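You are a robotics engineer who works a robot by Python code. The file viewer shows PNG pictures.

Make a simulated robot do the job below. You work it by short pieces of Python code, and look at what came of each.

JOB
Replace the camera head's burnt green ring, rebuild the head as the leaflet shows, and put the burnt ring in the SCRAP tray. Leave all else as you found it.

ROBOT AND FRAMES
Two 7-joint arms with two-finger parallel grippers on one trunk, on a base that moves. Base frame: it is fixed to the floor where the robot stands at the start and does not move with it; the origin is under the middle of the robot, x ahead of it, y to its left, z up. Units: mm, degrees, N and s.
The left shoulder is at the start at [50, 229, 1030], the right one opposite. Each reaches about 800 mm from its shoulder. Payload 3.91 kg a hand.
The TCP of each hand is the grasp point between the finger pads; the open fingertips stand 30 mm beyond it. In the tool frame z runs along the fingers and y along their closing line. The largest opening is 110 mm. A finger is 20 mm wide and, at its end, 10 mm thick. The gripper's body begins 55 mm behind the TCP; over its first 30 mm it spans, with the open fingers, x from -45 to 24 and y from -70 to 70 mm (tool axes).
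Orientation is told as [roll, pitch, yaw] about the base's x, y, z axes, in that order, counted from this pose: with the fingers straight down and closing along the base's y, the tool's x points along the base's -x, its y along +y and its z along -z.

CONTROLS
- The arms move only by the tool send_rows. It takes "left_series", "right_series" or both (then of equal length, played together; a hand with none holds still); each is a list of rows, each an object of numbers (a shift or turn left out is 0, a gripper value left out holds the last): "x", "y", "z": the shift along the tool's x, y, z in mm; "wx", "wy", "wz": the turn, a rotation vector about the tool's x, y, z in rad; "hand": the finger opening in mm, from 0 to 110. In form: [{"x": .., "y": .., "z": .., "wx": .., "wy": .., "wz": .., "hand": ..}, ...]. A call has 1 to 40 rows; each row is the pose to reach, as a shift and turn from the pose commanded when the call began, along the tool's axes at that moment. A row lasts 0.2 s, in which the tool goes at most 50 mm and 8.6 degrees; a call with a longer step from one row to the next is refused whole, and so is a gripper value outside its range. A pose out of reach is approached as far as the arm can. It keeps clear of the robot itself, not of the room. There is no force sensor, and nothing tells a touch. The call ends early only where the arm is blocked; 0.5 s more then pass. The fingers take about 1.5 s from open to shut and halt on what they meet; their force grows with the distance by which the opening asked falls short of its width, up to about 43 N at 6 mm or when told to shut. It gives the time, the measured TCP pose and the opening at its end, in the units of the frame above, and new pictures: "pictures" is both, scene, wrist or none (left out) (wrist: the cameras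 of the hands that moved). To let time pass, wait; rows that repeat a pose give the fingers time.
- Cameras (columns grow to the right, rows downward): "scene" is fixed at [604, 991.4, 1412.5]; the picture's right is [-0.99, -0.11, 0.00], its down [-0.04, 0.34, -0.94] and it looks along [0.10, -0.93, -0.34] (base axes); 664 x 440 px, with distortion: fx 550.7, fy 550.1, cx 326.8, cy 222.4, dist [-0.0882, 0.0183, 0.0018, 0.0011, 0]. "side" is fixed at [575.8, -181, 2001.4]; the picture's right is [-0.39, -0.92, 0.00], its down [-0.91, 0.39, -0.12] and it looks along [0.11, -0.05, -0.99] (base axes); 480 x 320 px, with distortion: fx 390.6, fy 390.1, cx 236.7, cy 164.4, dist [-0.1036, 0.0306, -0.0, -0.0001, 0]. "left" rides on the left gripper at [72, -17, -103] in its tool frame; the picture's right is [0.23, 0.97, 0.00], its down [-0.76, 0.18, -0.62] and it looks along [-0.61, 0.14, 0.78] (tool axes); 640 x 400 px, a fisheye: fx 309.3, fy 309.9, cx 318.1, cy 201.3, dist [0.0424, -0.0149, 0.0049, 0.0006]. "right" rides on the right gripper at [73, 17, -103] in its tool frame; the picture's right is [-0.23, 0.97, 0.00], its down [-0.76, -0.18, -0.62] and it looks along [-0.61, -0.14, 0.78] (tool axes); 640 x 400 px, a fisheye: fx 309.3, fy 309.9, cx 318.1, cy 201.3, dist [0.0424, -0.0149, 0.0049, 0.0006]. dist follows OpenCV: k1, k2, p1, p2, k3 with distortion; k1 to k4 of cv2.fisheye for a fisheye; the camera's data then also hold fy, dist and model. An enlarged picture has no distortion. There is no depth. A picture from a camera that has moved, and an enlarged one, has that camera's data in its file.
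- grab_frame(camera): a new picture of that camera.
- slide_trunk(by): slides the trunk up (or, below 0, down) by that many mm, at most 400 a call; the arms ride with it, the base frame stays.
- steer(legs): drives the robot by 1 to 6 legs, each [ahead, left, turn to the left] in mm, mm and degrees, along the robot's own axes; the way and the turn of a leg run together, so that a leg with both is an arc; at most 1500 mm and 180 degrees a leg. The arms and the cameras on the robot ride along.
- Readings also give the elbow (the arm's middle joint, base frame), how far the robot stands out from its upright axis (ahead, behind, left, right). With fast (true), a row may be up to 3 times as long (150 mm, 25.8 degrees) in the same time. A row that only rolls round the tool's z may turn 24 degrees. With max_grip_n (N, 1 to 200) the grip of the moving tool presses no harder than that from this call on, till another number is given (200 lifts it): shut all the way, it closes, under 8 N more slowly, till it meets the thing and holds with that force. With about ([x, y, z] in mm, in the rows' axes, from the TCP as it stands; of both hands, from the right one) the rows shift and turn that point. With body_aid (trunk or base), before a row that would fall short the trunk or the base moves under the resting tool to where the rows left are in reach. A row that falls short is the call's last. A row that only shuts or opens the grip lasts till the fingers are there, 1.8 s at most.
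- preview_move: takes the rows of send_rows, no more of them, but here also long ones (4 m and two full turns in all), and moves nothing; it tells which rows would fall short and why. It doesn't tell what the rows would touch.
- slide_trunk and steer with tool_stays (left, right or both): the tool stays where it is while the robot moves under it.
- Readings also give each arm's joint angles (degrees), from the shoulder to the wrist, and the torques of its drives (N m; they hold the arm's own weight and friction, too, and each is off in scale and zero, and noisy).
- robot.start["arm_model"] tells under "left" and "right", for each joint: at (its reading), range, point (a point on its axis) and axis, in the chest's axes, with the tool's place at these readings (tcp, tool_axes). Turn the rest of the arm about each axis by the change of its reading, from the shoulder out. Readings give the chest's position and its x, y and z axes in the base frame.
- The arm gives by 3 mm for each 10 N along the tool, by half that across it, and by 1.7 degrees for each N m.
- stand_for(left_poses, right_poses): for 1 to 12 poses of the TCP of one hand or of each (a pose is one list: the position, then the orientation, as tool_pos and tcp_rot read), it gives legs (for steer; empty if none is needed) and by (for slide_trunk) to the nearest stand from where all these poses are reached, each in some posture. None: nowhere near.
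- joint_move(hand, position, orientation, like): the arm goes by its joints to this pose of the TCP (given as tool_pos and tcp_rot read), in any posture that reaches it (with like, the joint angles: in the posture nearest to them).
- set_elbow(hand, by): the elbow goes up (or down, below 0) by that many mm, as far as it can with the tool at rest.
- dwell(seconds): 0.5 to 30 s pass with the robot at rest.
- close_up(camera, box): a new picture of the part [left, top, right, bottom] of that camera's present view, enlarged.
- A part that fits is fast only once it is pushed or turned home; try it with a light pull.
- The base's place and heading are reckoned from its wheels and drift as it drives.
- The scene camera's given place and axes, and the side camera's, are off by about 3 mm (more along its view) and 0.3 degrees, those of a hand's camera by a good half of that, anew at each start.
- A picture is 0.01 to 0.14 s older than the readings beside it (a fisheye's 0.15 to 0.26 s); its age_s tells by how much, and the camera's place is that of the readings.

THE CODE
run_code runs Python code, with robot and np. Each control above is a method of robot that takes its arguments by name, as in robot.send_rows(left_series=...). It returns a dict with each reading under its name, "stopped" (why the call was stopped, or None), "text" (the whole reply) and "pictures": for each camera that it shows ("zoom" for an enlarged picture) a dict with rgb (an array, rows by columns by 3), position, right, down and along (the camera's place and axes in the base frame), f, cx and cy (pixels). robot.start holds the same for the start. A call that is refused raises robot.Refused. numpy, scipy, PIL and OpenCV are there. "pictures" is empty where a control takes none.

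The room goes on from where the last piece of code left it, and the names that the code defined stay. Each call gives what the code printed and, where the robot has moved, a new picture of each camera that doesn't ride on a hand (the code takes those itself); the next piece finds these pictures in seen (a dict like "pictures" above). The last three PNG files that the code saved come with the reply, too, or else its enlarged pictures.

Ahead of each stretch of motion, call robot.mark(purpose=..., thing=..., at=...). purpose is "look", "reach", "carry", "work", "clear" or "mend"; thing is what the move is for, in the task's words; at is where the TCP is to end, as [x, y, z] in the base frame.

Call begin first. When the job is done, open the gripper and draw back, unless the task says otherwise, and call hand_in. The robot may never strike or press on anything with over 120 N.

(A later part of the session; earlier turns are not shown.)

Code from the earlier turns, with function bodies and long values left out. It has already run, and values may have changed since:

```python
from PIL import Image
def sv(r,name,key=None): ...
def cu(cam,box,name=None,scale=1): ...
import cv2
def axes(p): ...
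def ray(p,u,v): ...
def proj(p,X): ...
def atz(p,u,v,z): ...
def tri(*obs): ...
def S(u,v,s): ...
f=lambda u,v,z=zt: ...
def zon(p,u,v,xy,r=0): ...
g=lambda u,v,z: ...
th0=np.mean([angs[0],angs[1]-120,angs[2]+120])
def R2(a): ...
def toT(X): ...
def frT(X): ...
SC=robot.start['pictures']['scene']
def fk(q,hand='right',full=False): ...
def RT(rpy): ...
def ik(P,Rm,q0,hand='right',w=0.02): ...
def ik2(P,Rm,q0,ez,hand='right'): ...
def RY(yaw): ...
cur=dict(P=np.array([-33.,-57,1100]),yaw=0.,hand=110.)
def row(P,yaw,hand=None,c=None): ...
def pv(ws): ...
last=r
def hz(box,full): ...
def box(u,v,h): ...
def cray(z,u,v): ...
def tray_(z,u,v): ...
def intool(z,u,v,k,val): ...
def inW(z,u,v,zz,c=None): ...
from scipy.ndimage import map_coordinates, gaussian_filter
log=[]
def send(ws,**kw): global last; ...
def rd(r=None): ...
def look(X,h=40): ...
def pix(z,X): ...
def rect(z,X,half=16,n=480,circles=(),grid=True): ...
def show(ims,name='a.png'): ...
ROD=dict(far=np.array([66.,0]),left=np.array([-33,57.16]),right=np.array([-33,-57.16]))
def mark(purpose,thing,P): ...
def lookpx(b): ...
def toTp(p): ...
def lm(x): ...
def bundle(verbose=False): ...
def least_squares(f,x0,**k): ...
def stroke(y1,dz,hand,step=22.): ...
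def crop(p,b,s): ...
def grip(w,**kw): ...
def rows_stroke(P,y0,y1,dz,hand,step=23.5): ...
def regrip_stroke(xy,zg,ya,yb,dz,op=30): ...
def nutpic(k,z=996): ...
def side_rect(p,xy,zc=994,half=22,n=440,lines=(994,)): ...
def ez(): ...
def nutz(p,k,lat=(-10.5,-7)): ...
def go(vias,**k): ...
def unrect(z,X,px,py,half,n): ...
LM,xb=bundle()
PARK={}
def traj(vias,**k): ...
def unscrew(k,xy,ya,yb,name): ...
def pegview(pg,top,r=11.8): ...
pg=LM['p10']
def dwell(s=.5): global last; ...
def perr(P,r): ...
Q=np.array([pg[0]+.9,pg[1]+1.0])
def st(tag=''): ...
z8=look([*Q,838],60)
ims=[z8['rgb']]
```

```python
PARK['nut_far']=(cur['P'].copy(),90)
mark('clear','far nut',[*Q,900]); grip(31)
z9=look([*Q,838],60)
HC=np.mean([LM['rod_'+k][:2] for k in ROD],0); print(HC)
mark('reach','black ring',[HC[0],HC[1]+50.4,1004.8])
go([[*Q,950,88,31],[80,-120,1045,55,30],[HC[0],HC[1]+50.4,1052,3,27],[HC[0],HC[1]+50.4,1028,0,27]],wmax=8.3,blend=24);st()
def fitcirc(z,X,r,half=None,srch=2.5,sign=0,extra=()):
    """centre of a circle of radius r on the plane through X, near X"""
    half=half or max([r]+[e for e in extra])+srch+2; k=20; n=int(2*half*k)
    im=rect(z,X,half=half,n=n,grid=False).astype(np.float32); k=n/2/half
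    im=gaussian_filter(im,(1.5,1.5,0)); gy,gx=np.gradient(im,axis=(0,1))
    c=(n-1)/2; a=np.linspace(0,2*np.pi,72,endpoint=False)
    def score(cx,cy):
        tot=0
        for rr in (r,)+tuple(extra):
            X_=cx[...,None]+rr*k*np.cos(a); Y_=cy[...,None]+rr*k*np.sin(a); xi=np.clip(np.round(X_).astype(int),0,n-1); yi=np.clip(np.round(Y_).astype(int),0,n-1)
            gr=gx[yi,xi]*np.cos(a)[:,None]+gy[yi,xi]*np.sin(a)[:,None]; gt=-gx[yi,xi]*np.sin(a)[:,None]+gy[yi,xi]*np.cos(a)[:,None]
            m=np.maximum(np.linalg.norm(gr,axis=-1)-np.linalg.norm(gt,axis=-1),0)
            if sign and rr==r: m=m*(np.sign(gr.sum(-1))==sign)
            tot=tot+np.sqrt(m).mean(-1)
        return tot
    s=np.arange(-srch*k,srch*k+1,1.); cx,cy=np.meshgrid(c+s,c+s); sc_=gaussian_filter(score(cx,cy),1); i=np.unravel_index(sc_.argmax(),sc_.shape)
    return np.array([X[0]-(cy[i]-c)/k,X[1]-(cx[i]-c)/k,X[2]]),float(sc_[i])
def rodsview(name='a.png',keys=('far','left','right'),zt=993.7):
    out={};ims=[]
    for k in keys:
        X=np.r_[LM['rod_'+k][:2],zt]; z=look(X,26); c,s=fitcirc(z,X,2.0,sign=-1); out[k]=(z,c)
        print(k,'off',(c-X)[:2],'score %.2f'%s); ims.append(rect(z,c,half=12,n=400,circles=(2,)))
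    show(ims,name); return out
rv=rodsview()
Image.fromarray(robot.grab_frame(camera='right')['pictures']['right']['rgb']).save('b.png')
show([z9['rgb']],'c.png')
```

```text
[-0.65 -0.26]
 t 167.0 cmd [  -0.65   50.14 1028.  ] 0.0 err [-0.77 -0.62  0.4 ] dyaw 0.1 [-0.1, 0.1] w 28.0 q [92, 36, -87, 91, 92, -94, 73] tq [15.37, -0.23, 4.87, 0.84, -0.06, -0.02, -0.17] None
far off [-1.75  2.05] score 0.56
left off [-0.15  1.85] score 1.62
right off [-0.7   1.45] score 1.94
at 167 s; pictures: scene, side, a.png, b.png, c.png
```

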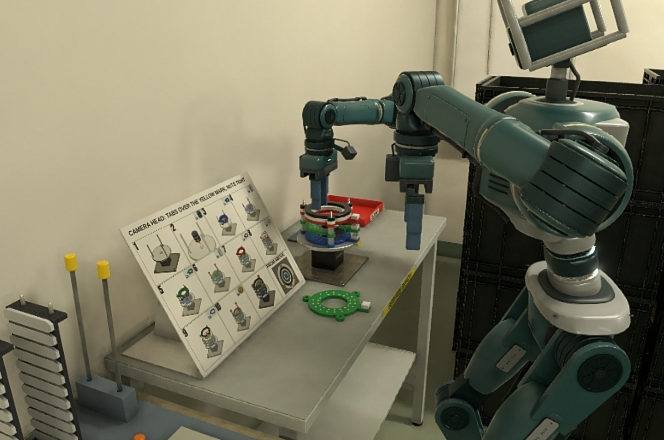

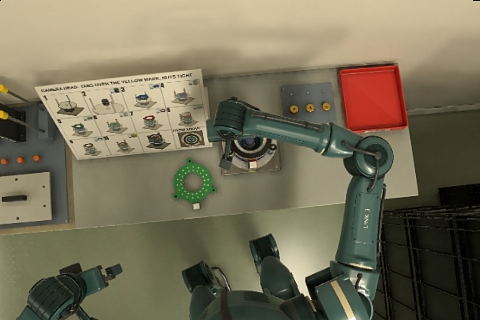

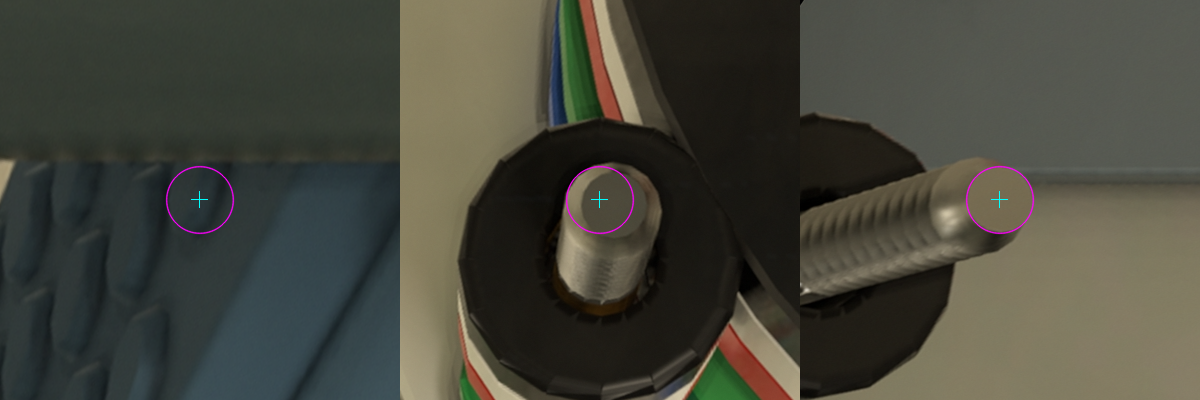

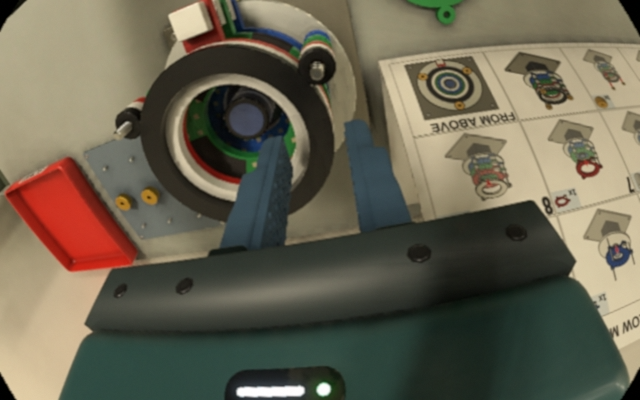

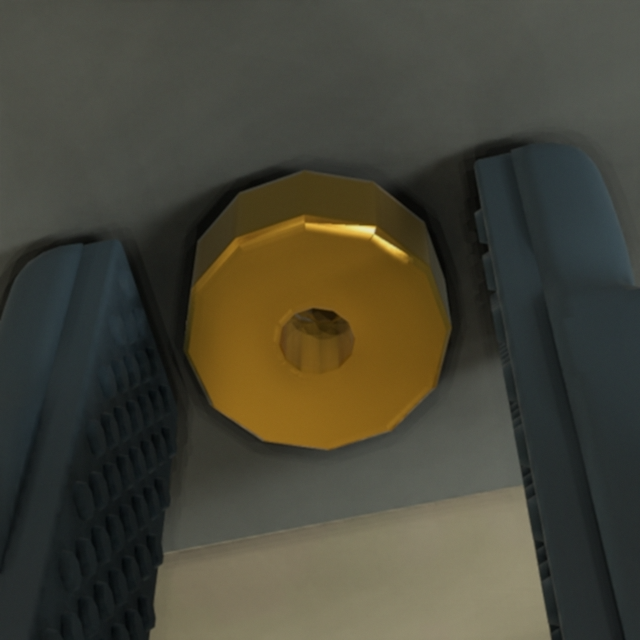

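```python
GB=np.array([-1.0,51.1])
go([[*GB,1005.0,0,27]],vmax=14,wmax=8);st()
def sceneat(X,hw=30,hh=20):
    u,v=proj(toTp(SC),X)[0]; return cu('scene',[int(u)-hw,int(v)-hh,int(u)+hw,int(v)+hh])
def fingcheck(name='a.png',scale=2):
    p=sceneat(cur['P']-[0,0,30],21,14); q=toTp(p); im=cv2.resize(p['rgb'],None,fx=scale,fy=scale,interpolation=cv2.INTER_CUBIC)
    w=last['right_width']/2
    for sy in (1,-1):
        for sx in (1,-1):
            for t in (.8,):
                u,v=(proj(q,cur['P']+[.65,.26,0]+RY(cur['yaw'])@[sx*10,sy*(w+t),30])[0]+.5)*scale-.5; cv2.drawMarker(im,(int(round(u)),int(round(v))),(255,255,0),cv2.MARKER_CROSS,10,1)
    Image.fromarray(im).save(name); print('mm/px %.3f'%(np.linalg.norm(q['position']-cur['P'])/q['f']/scale)); return p
fingcheck('a.png')
z=look(cur['P']-[0,0,25],70); show([z['rgb']],'b.png')
```

```text
t 168.2 cmd [  -1.    51.1 1005. ] 0.0 err [ 0.02 -1.02 -0.2 ] dyaw 0.2 [-0.2, 0.1] w 28.0 q [90, 36, -88, 92, 90, -92, 73] tq [15.22, 0.37, 4.61, 0.92, -0.11, 0.08, -0.17] None
mm/px 0.080
at 168 s; pictures: scene, side, a.png, b.png
```

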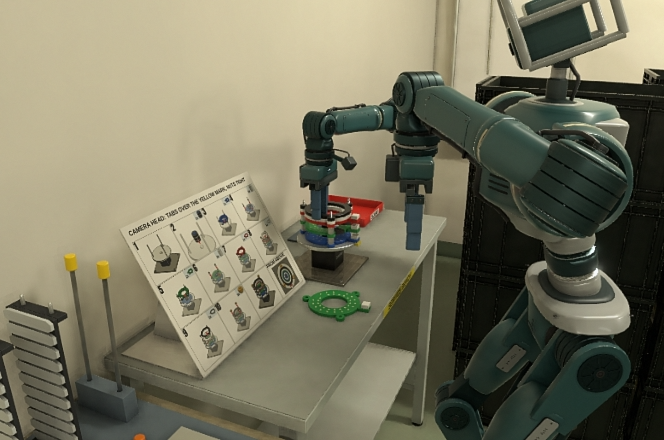

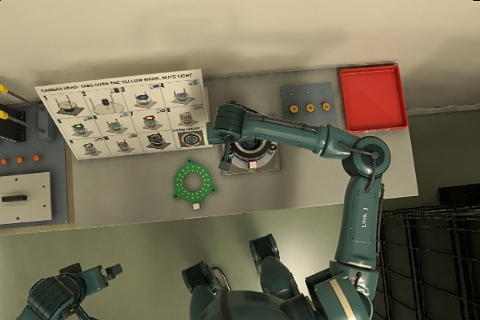

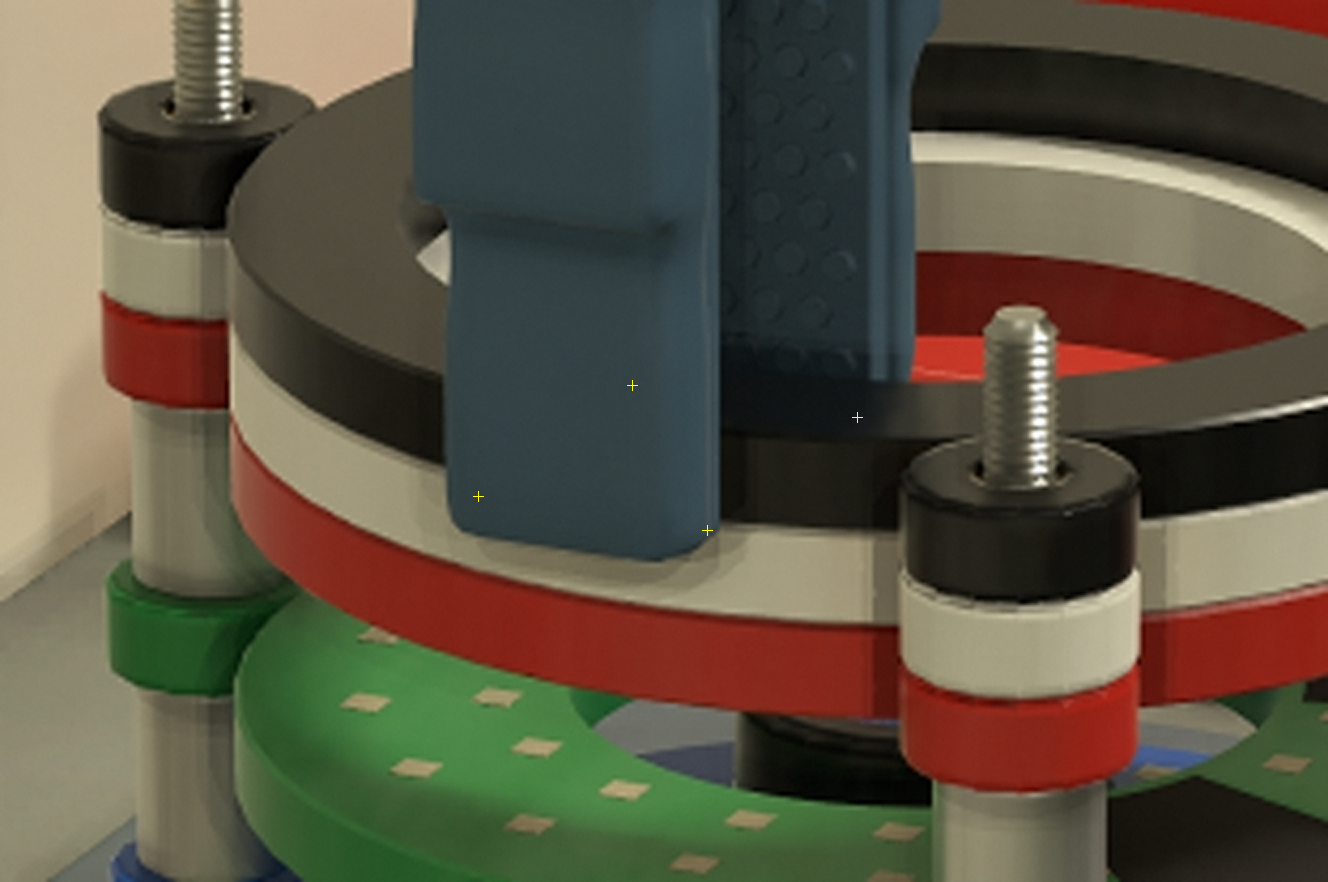

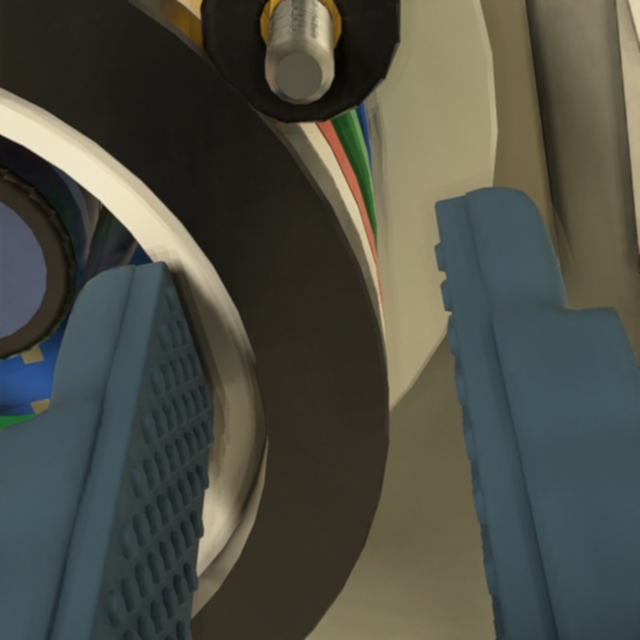

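```python
grip(0);st()
rvB=rodsview('b.png',keys=('left','right'))
GR={'black':dict(P=cur['P'].copy(),rods={k:v[1]-cur['P'] for k,v in rvB.items()})}
PK=np.array([-100.,-230])
mark('carry','black ring',[PK[0],PK[1]+51,853])
go([[*GB,1040,0,0]],vmax=14,wmax=8);st()
p=sceneat([0,0,990],42,28); show([cv2.resize(p['rgb'],None,fx=1.6,fy=1.6,interpolation=cv2.INTER_CUBIC)],'a.png')
def earsview(ztop,name='c.png',keys=('left','right'),ctr=None,rot=0):
    out={};ims=[]
    for k in keys:
        X=np.r_[R2(rot)@ROD[k]+ctr,ztop]; z=look(X,34); c,s=fitcirc(z,X,3.75,extra=(9.4,)); out[k]=(z,c)
        print(k,'ear',c[:2],'off',(c-X)[:2],'score %.2f'%s); ims.append(rect(z,c,half=12,n=400,circles=(3.75,9.4)))
    show(ims,name); return out
ev=earsview(980.6+35,ctr=GB-[-.3,50.4])
```

```text
t 169.0 cmd [  -1.    51.1 1005. ] 0.0 err [-1.23 -0.37  0.5 ] dyaw 0.4 [-0.1, 0.0] w 14.3 q [90, 36, -88, 92, 90, -92, 73] tq [15.79, -0.59, 4.85, 1.03, 0.38, 0.18, -0.04] None
left off [0.45 1.95] score 1.57
right off [-0.55  0.9 ] score 2.50
 t 170.4 cmd [  -1.    51.1 1040. ] 0.0 err [-0.31  0.03  0.4 ] dyaw 0.2 [0.0, 0.0] w 14.3 q [93, 35, -85, 91, 92, -96, 73] tq [16.71, 0.53, 4.89, 0.79, -0.08, -0.1, -0.17] None
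left ear [-33.15  58.66] off [0.55 0.8 ] score 6.53
right ear [-35.7  -54.96] off [-2.   1.5] score 3.87
at 170 s; pictures: scene, side, b.png, a.png, c.png
```

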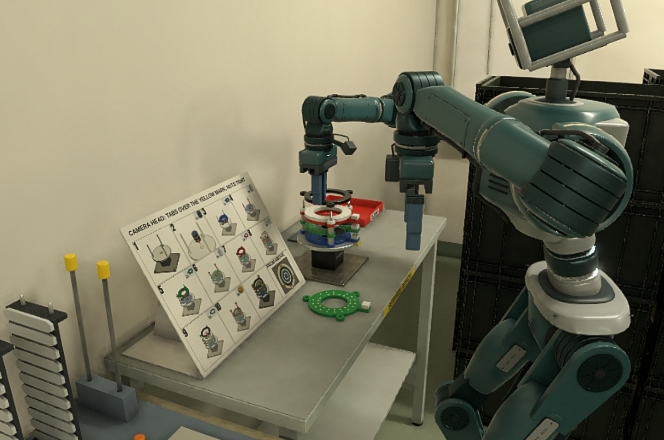

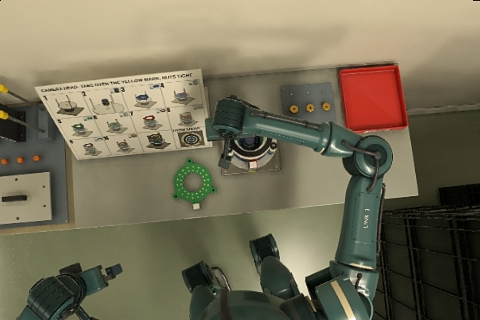

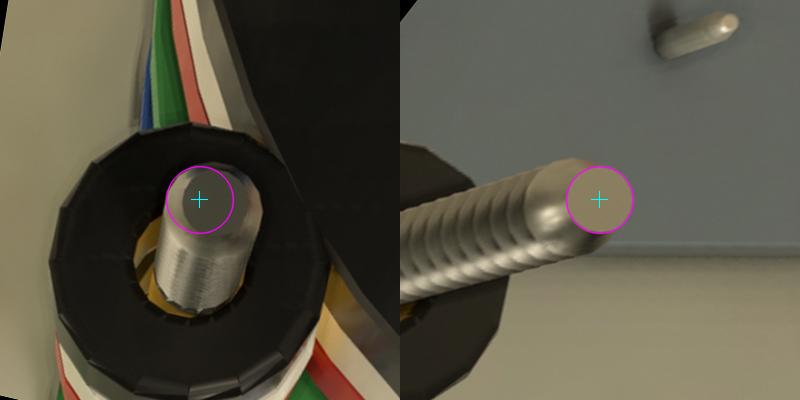

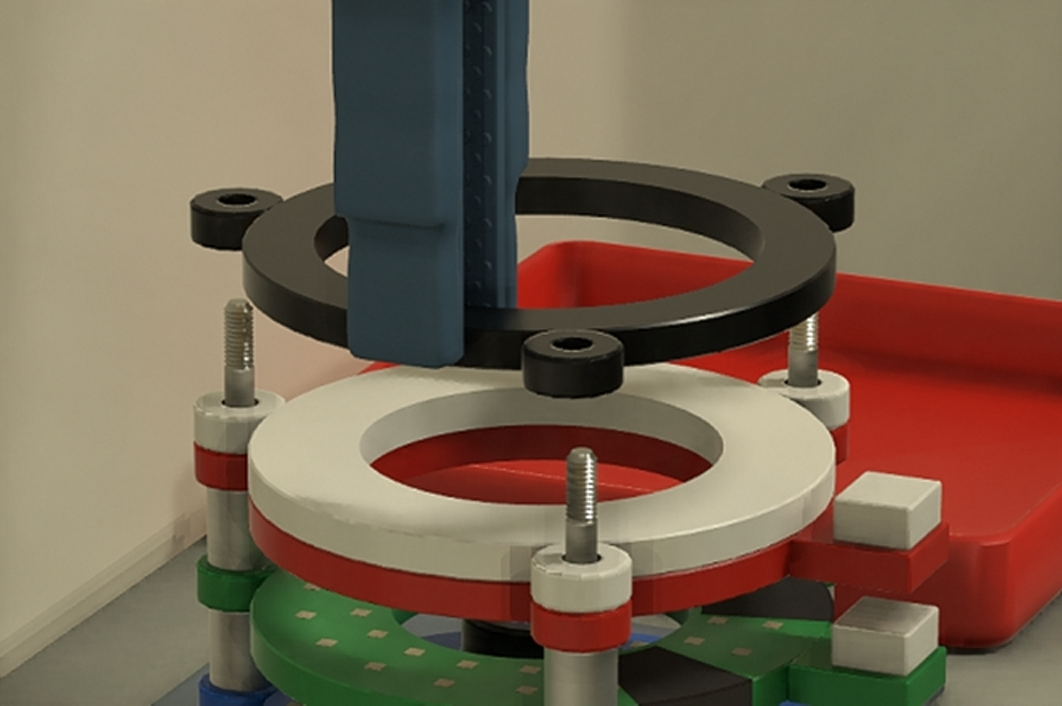

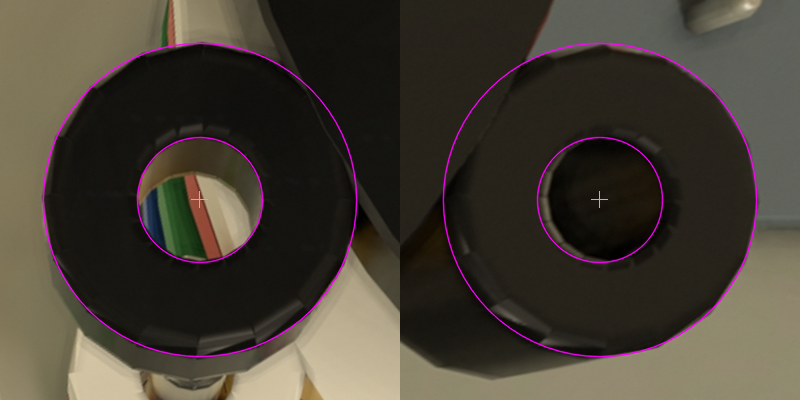

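```python
TPK=np.array([-100.,-182])
go([[-100,-150,1040,0,0],[*TPK,960,0,0],[*TPK,866,0,0],[*TPK,853.2,0,0,7]],wmax=8,blend=30);st()
fingcheck('a.png',1.5)
```

```text
t 173.6 cmd [-100.  -182.   853.2] 0.0 err [ 0.17 -0.13 -1.1 ] dyaw 0.2 [0.0, 0.0] w 14.3 q [67, 79, -94, 120, 72, -69, 61] tq [7.5, 3.27, 4.09, 1.94, -0.13, -0.09, -0.17] None
mm/px 0.124
at 174 s; pictures: scene, side, a.png
```

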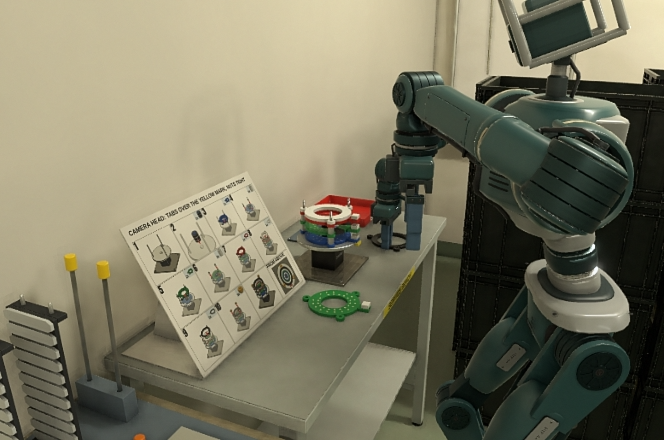

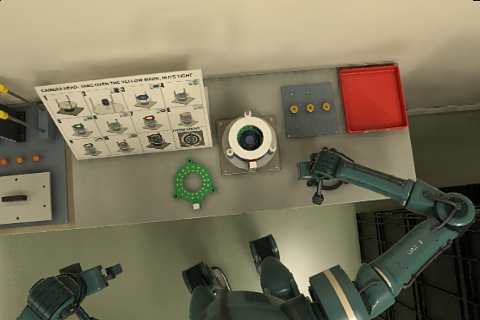

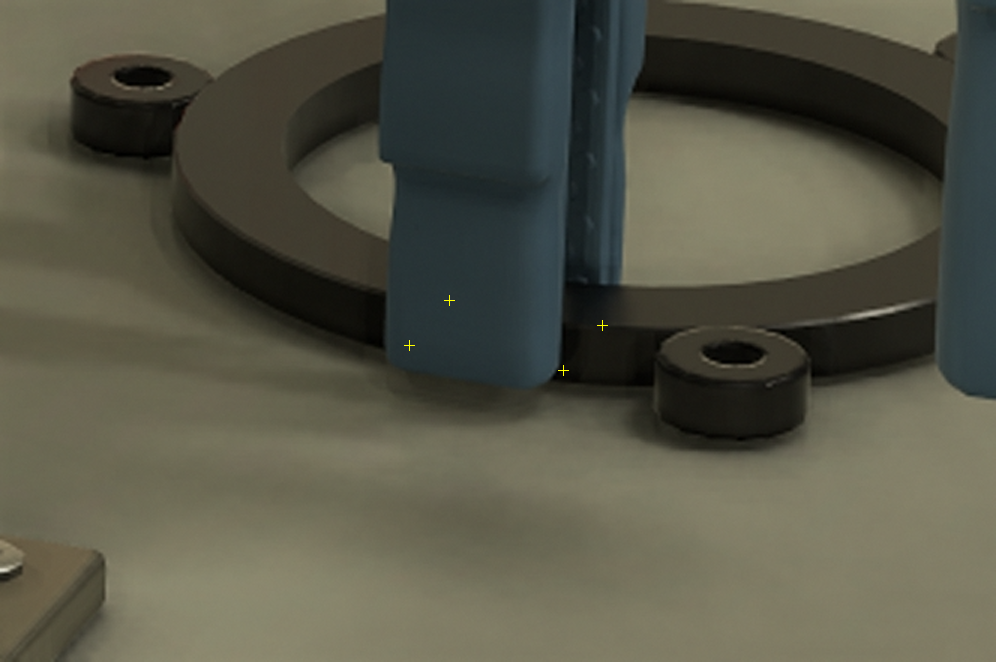

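```python
print(toT(last['right_elbow']))
pa=sceneat([-100,-232,825],30,20)
mark('clear','black ring',[*TPK,900]); grip(25)
pb=sceneat([-100,-232,825],30,20)
show([pa['rgb'],pb['rgb']],'b.png')
ev=earsview(828.5,ctr=TPK-[0,50],name='c.png')
PARK['black']=(cur['P'].copy(),{k:v[1] for k,v in ev.items()})
GW=np.array([-.7,47.0])
mark('reach','white ring',[*GW,996.9])
go([[*TPK,950,0,27],[-85,-130,1040,0,33],[*GW,1046,0,34],[*GW,1012,0,34],[*GW,996.9,0,34,10]],wmax=8,blend=22);st()
fingcheck('a.png',1.5)
rv=rodsview('c.png',keys=('left','right'))
```

```text
[-259.01 -421.36 1158.7 ]
left ear [-132.45 -174.19] off [0.55 0.65] score 4.80
right ear [-135.25 -287.56] off [-2.25  1.6 ] score 3.29
 t 177.5 cmd [ -0.7  47.  996.9] 0.0 err [ 0.19  1.02 -0.4 ] dyaw 0.1 [-0.1, 0.2] w 33.1 q [90, 36, -88, 92, 90, -92, 73] tq [15.33, 0.02, 4.83, 0.7, -0.03, 0.01, -0.16] None
mm/px 0.107
left off [-0.45  0.95] score 0.67
right off [-1.15  0.25] score 2.38
at 178 s; pictures: scene, side, b.png, a.png, c.png
```

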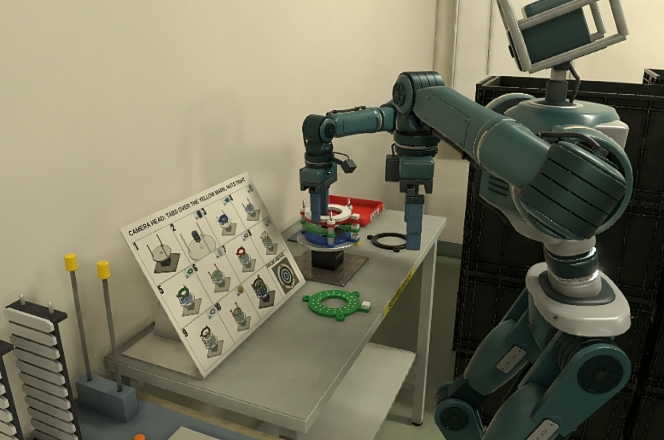

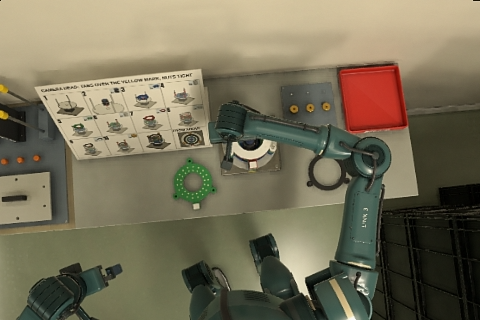

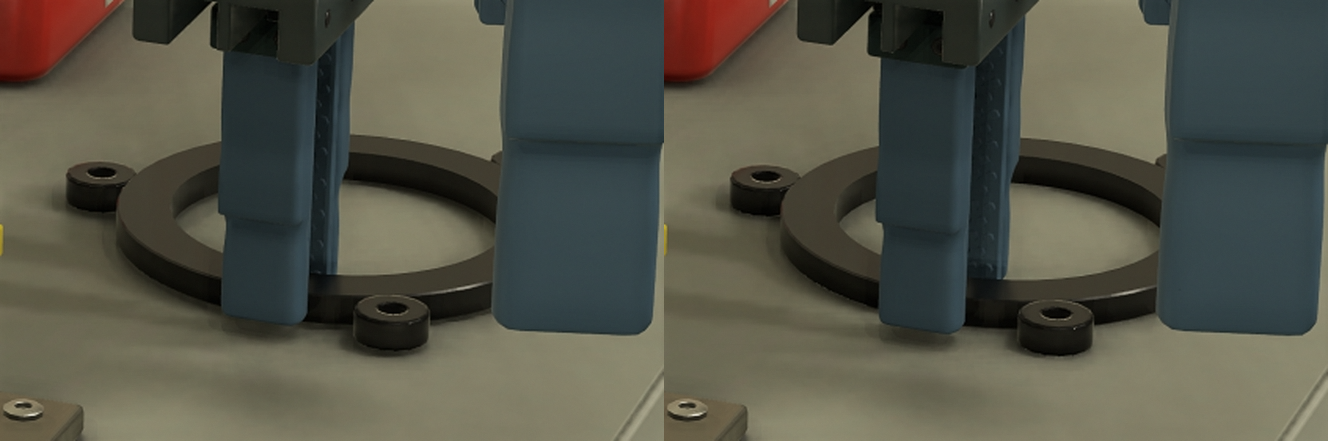

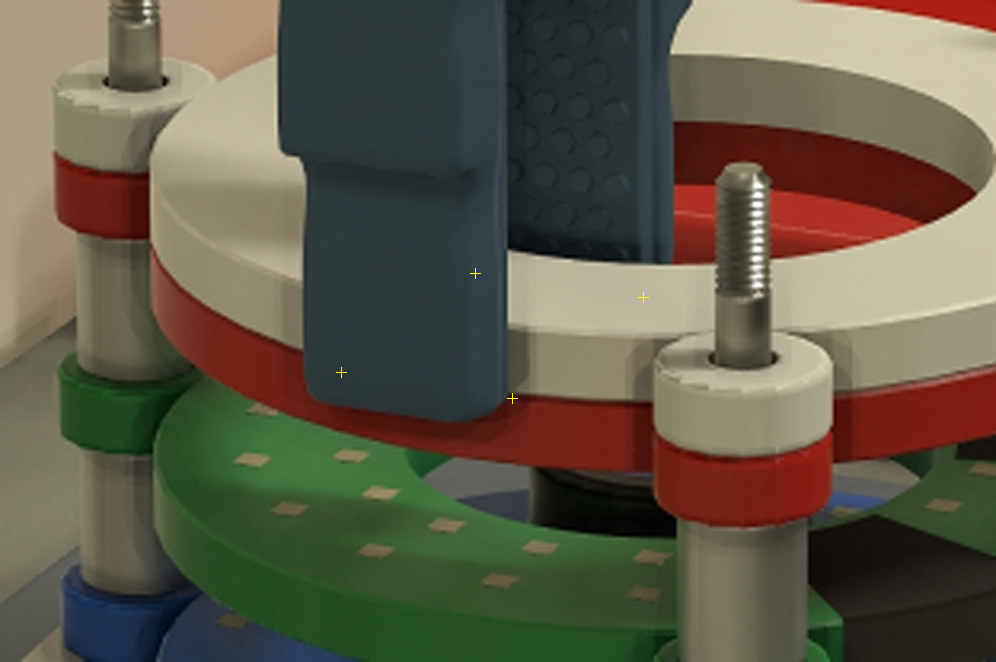

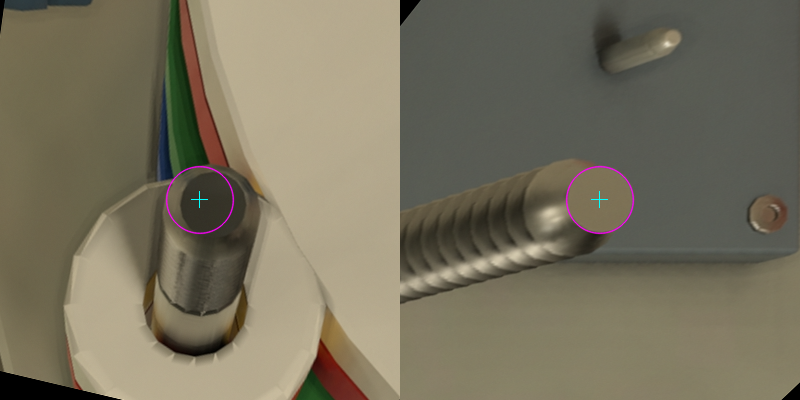

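```python
def rodsview(name='a.png',keys=('far','left','right'),zt=993.7):
    out={};ims=[]
    for k in keys:
        X=np.r_[LM['rod_'+k][:2],zt]; z=look(X,26); c,s=max((fitcirc(z,X,1.95,sign=sg) for sg in (1,-1)),key=lambda t:t[1]); out[k]=(z,c)
        print(k,'off',(c-X)[:2],'score %.2f'%s); ims.append(rect(z,c,half=12,n=400,circles=(2,)))
    show(ims,name); return out
grip(0);st()
mark('carry','white ring',[*TPK,861])
go([[*GW,1036,0,0]],vmax=16,wmax=8);st()
p=sceneat([0,0,990],42,28); show([cv2.resize(p['rgb'],None,fx=1.6,fy=1.6,interpolation=cv2.INTER_CUBIC)],'a.png')
ev=earsview(972.6+39.1,ctr=GW-[0,46.3])
```

```text
t 178.3 cmd [ -0.7  47.  996.9] 0.0 err [ 0.09  0.67 -0.5 ] dyaw -0.0 [0.0, 0.3] w 22.2 q [90, 36, -88, 92, 90, -92, 73] tq [16.41, -0.21, 4.96, 0.7, -0.13, 0.11, -0.17] None
 t 179.6 cmd [  -0.7   47.  1036. ] 0.0 err [-0.04 -0.94 -0.3 ] dyaw 0.1 [0.1, 0.2] w 22.2 q [93, 36, -86, 91, 93, -96, 73] tq [16.48, -0.41, 4.91, 0.67, 0.03, -0.07, -0.16] None
left ear [-34.55  57.86] off [-0.85  0.  ] score 5.69
right ear [-34.35 -56.26] off [-0.65  0.2 ] score 4.40
at 180 s; pictures: scene, side, a.png, c.png
```

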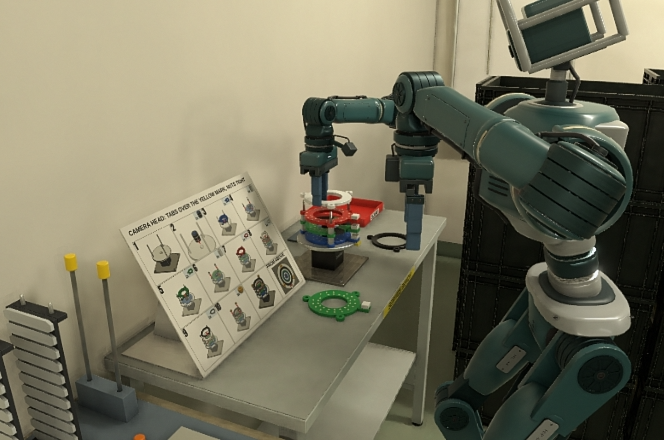

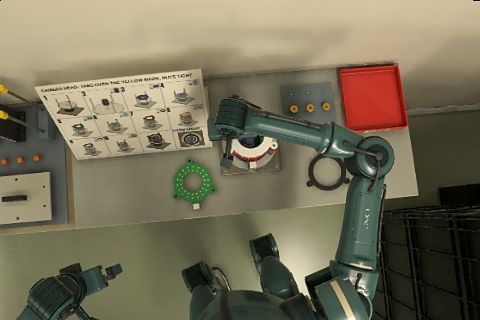

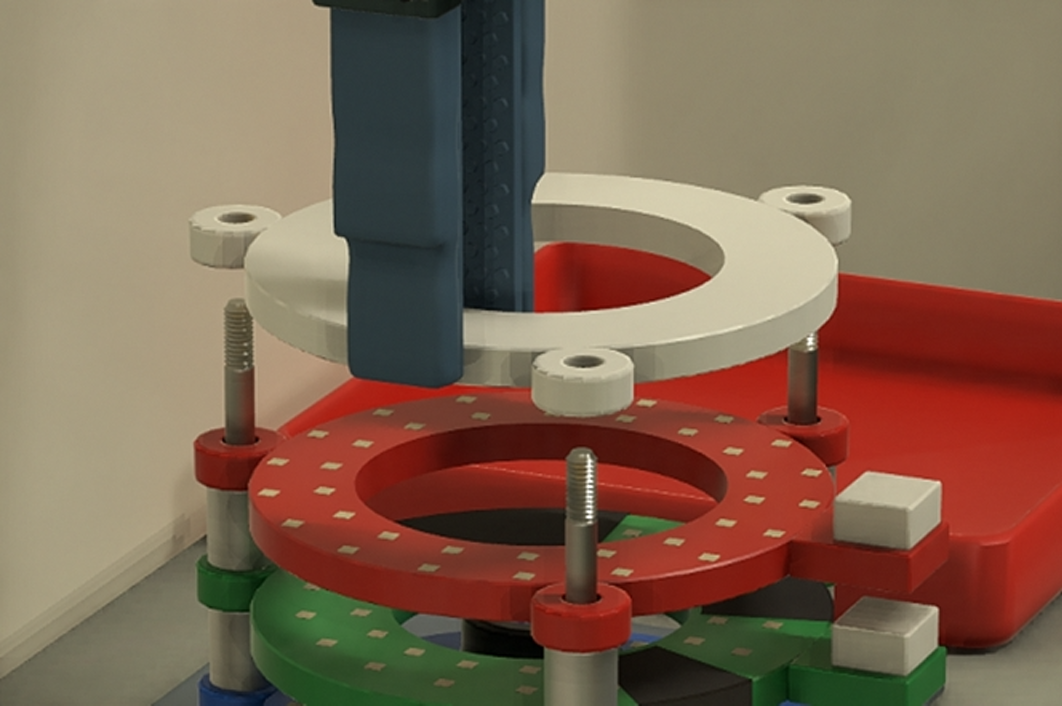

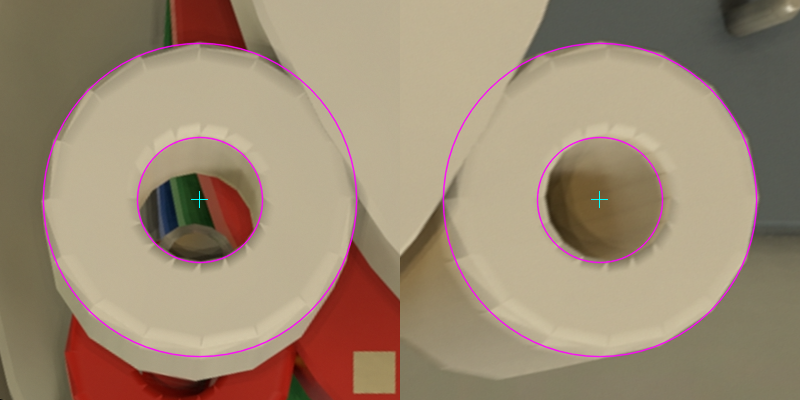

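```python
TW=np.array([-99.8,-185.7])
go([[-100,-150,1036,0,0],[*TW,960,0,0],[*TW,873,0,0],[*TW,860.3,0,0,7]],wmax=8,blend=30);st()
pa=sceneat([-100,-232,830],30,20)
mark('clear','white ring',[*TW,900]); grip(33)
pb=sceneat([-100,-232,830],30,20)
show([pa['rgb'],pb['rgb']],'b.png')
ev=earsview(835.6,ctr=TW-[.7,46.2],name='c.png')
PARK['white']=(cur['P'].copy(),{k:v[1] for k,v in ev.items()})
GRd=np.array([-1.0,46.9])
mark('reach','red ring',[*GRd,988.8])
go([[*TW,950,0,33],[-85,-130,1040,0,33],[*GRd,1046,0,33],[*GRd,1004,0,33],[*GRd,988.8,0,33,10]],wmax=8,blend=22);st()
fingcheck('a.png',1.5)
rv=rodsview('c.png',keys=('left','right'))
```

```text
t 182.8 cmd [ -99.8 -185.7  860.3] 0.0 err [-0.72 -0.85  0.6 ] dyaw 0.1 [0.1, 0.2] w 22.2 q [74, 81, -99, 121, 74, -70, 60] tq [7.16, 2.2, 4.04, 1.47, -0.13, 0.02, -0.17] None
left ear [-133.75 -174.89] off [-0.25 -0.15] score 5.56
right ear [-133.3  -289.31] off [ 0.2  -0.25] score 3.91
 t 186.7 cmd [ -1.   46.9 988.8] 0.0 err [0.47 0.17 0.  ] dyaw 0.1 [0.1, 0.2] w 33.1 q [90, 36, -89, 92, 90, -91, 73] tq [15.48, 0.09, 4.57, 0.6, -0.05, 0.0, -0.19] None
mm/px 0.107
left off [-1.4   0.25] score 2.01
right off [-1.65  0.5 ] score 2.51
at 187 s; pictures: scene, side, b.png, a.png, c.png
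```

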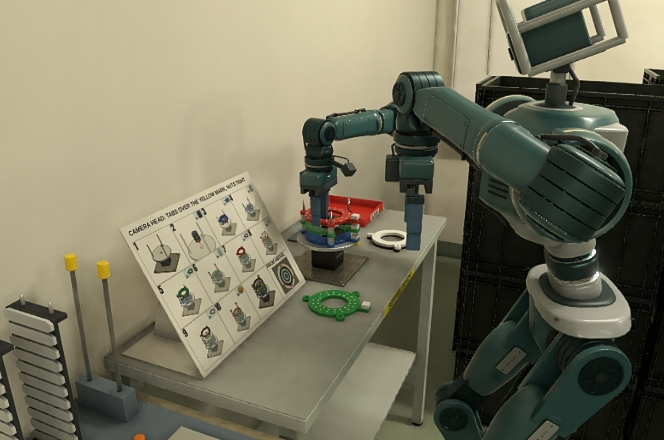

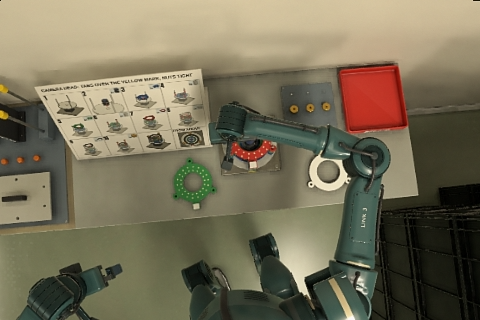

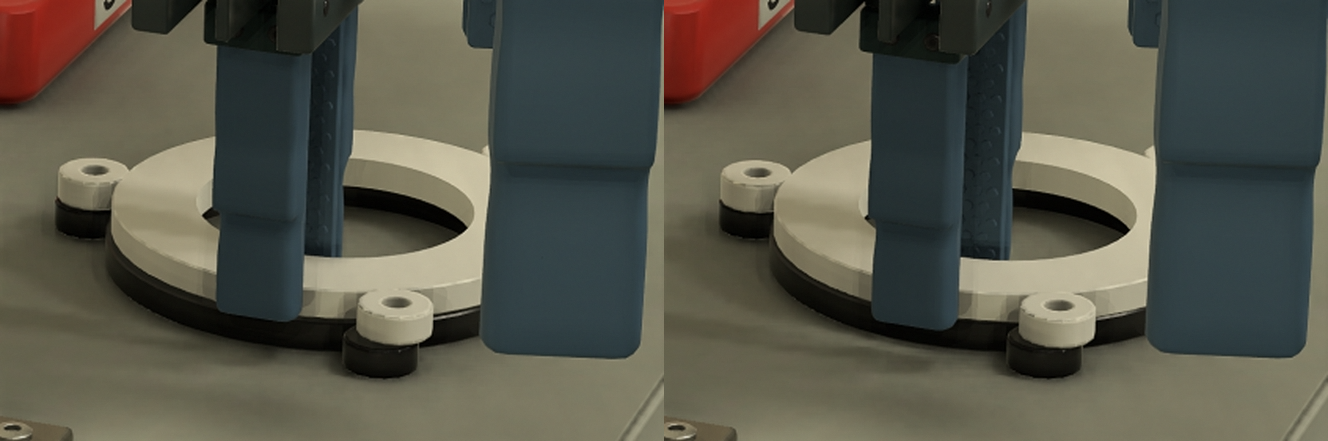

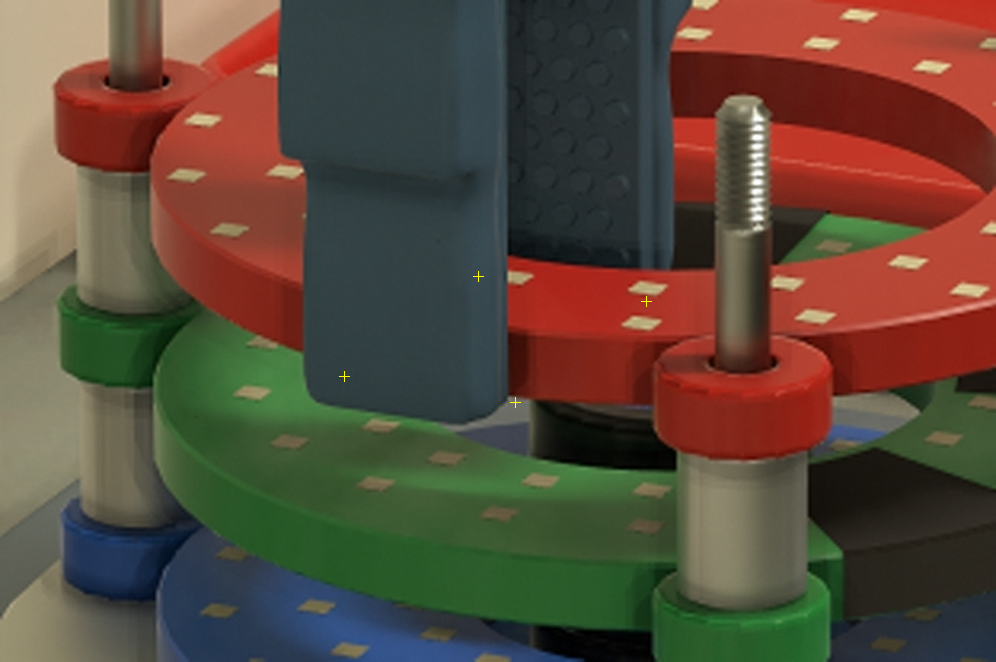

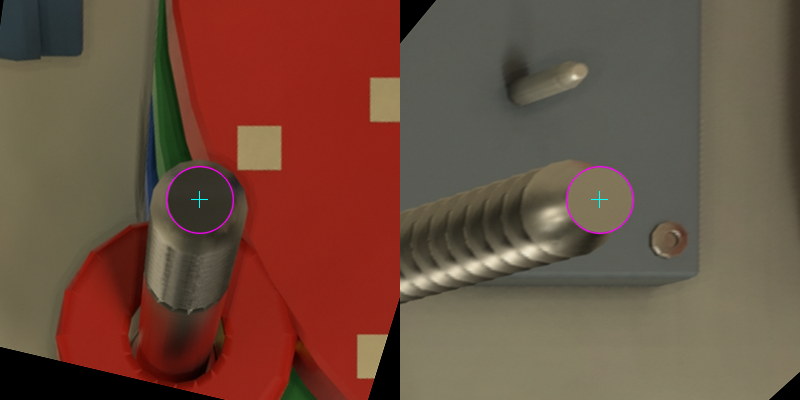

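```python
GRd=np.array([-2.3,47.0])
send([[*GRd,988.8,0,28],[*GRd,988.8,0,0]]);st()
rv=rodsview('b.png',keys=('left','right'))
mark('carry','red ring',[*TW,868])
go([[*GRd,1036,0,0]],vmax=16,wmax=8);st()
p=sceneat([0,0,985],42,28); show([cv2.resize(p['rgb'],None,fx=1.6,fy=1.6,interpolation=cv2.INTER_CUBIC)],'a.png')
ev=earsview(964.6+47.2,ctr=GRd-[0,46.8])
```

```text
t 187.6 cmd [ -2.3  47.  988.8] 0.0 err [ 0.24 -0.42  0.1 ] dyaw 0.2 [0.2, 0.1] w 21.7 q [90, 36, -89, 92, 90, -91, 73] tq [15.65, 0.14, 4.92, 0.14, -0.08, 0.06, -0.21] None
left off [-1.1  0.3] score 1.80
right off [-1.45 -0.1 ] score 2.53
 t 189.1 cmd [  -2.3   47.  1036. ] 0.0 err [-0.47  0.19 -1.4 ] dyaw 0.1 [0.2, 0.2] w 21.7 q [94, 36, -86, 92, 93, -96, 73] tq [16.71, -0.67, 5.38, 0.12, 0.04, -0.15, -0.17] None
left ear [-35.55  57.56] off [-0.25  0.2 ] score 4.78
right ear [-35.8  -56.56] off [-0.5  0.4] score 4.00
at 189 s; pictures: scene, side, b.png, a.png, c.png
```

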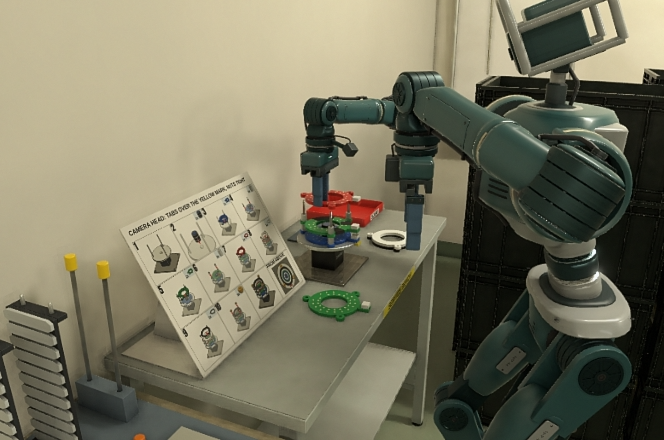

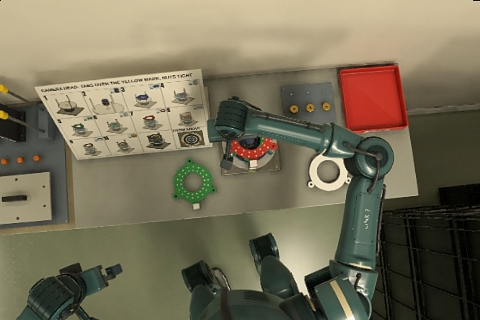

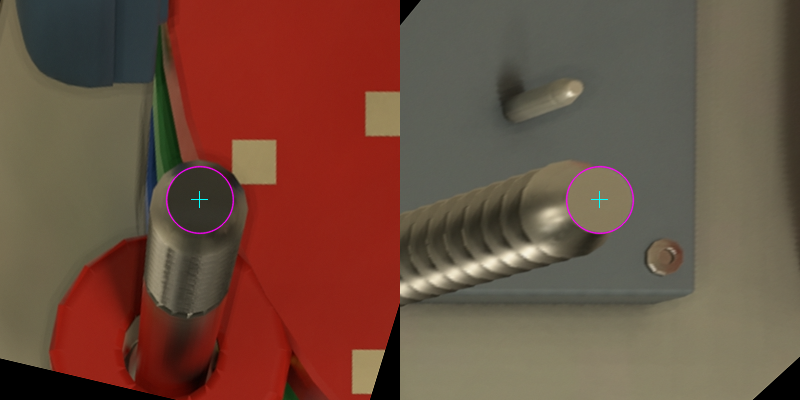

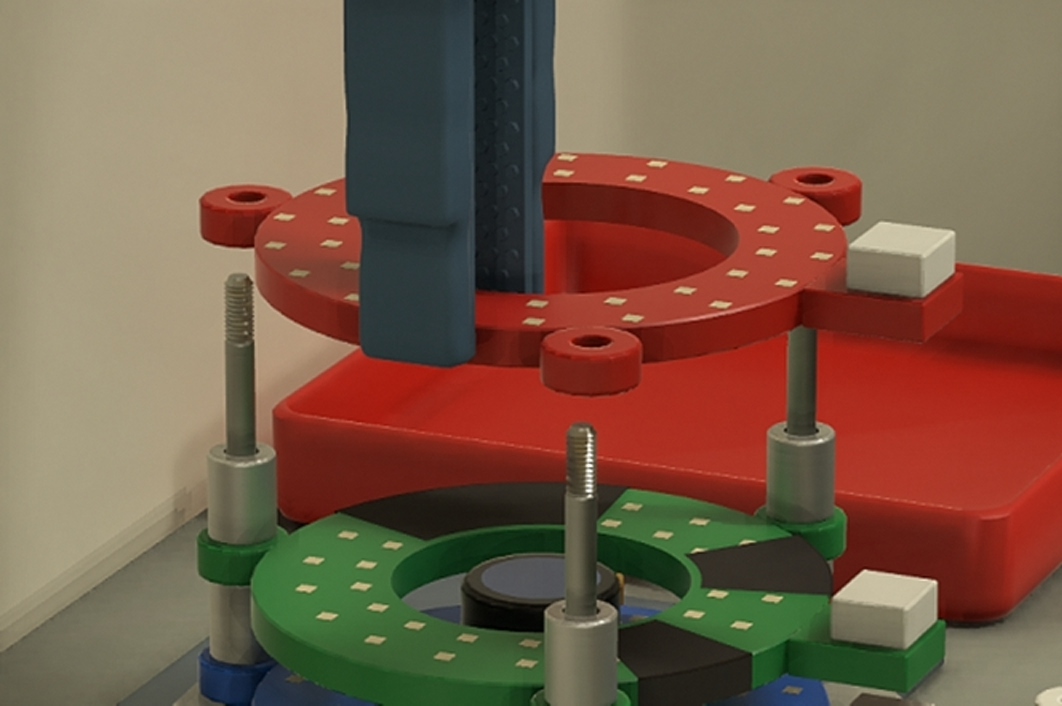

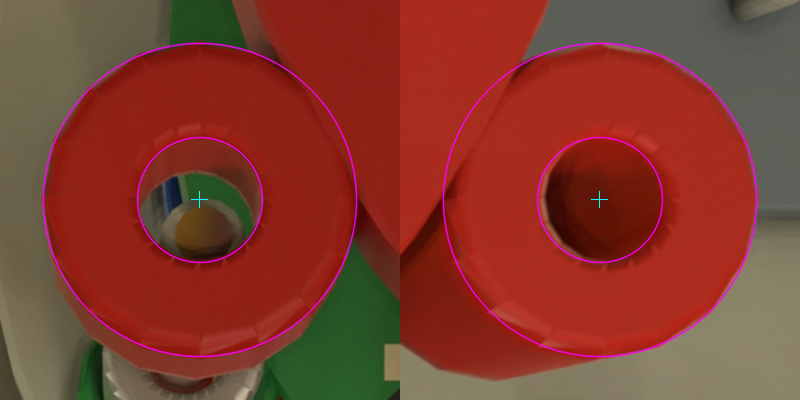

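```python
TR=np.array([-100.1,-185.6])
go([[-100,-150,1036,0,0],[*TR,960,0,0],[*TR,881,0,0],[*TR,867.8,0,0,7]],wmax=8,blend=30);st()
pa=sceneat([-100,-232,838],30,20)
mark('clear','red ring',[*TR,900]); grip(32)
pb=sceneat([-100,-232,838],30,20)
show([pa['rgb'],pb['rgb']],'b.png')
ev=earsview(843.5,ctr=TR-[.4,46.5],name='c.png')
PARK['red']=(cur['P'].copy(),{k:v[1] for k,v in ev.items()})
Sr=LM['rod_right'][:2]+[-.6,.3]
mark('reach','right upper spacer',[*Sr,972.5])
go([[*TR,960,0,32],[-80,-140,1040,0,28],[*Sr,1046,0,25],[*Sr,1000,0,24],[*Sr,972.5,0,24,14]],wmax=8,blend=20);st()
def spview(k,name='a.png'):
    X=np.r_[LM['rod_'+k][:2],993.7]; z=look([*X[:2],972],70)
    c,s=max((fitcirc(z,X,1.95,sign=sg) for sg in (1,-1)),key=lambda t:t[1]); c2,s2=fitcirc(z,[*X[:2],956.6],6.8)
    print('tip-tcp',(c-cur['P'])[:2],round(s,2),'spacer-tcp',(c2-cur['P'])[:2],round(s2,2))
    show([z['rgb'],rect(z,c,half=10,n=320,circles=(2,)),rect(z,c2,half=10,n=320,circles=(6.8,))],name); return c,c2
spview('right')
```

```text
t 192.4 cmd [-100.1 -185.6  867.8] 0.0 err [-0.47 -0.13 -0.5 ] dyaw 0.1 [0.1, 0.2] w 21.6 q [72, 81, -94, 122, 76, -73, 60] tq [7.08, 3.44, 3.85, 1.48, -0.09, 0.04, -0.23] None
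left ear [-132.95 -174.89] off [0.55 0.05] score 5.18
right ear [-133.35 -290.06] off [ 0.15 -0.8 ] score 3.78
 t 196.1 cmd [-34.17 -57.16 972.5 ] 0.0 err [-2.06  0.02 -1.1 ] dyaw 0.1 [0.1, 0.1] w 25.0 q [88, 57, -89, 110, 89, -90, 70] tq [12.35, -0.26, 4.59, 0.64, -0.01, -0.01, -0.15] None
tip-tcp [ 1.05 -1.  ] 1.8 spacer-tcp [ 0.7  -0.75] 2.32
at 196 s; pictures: scene, side, b.png, c.png, a.png
```

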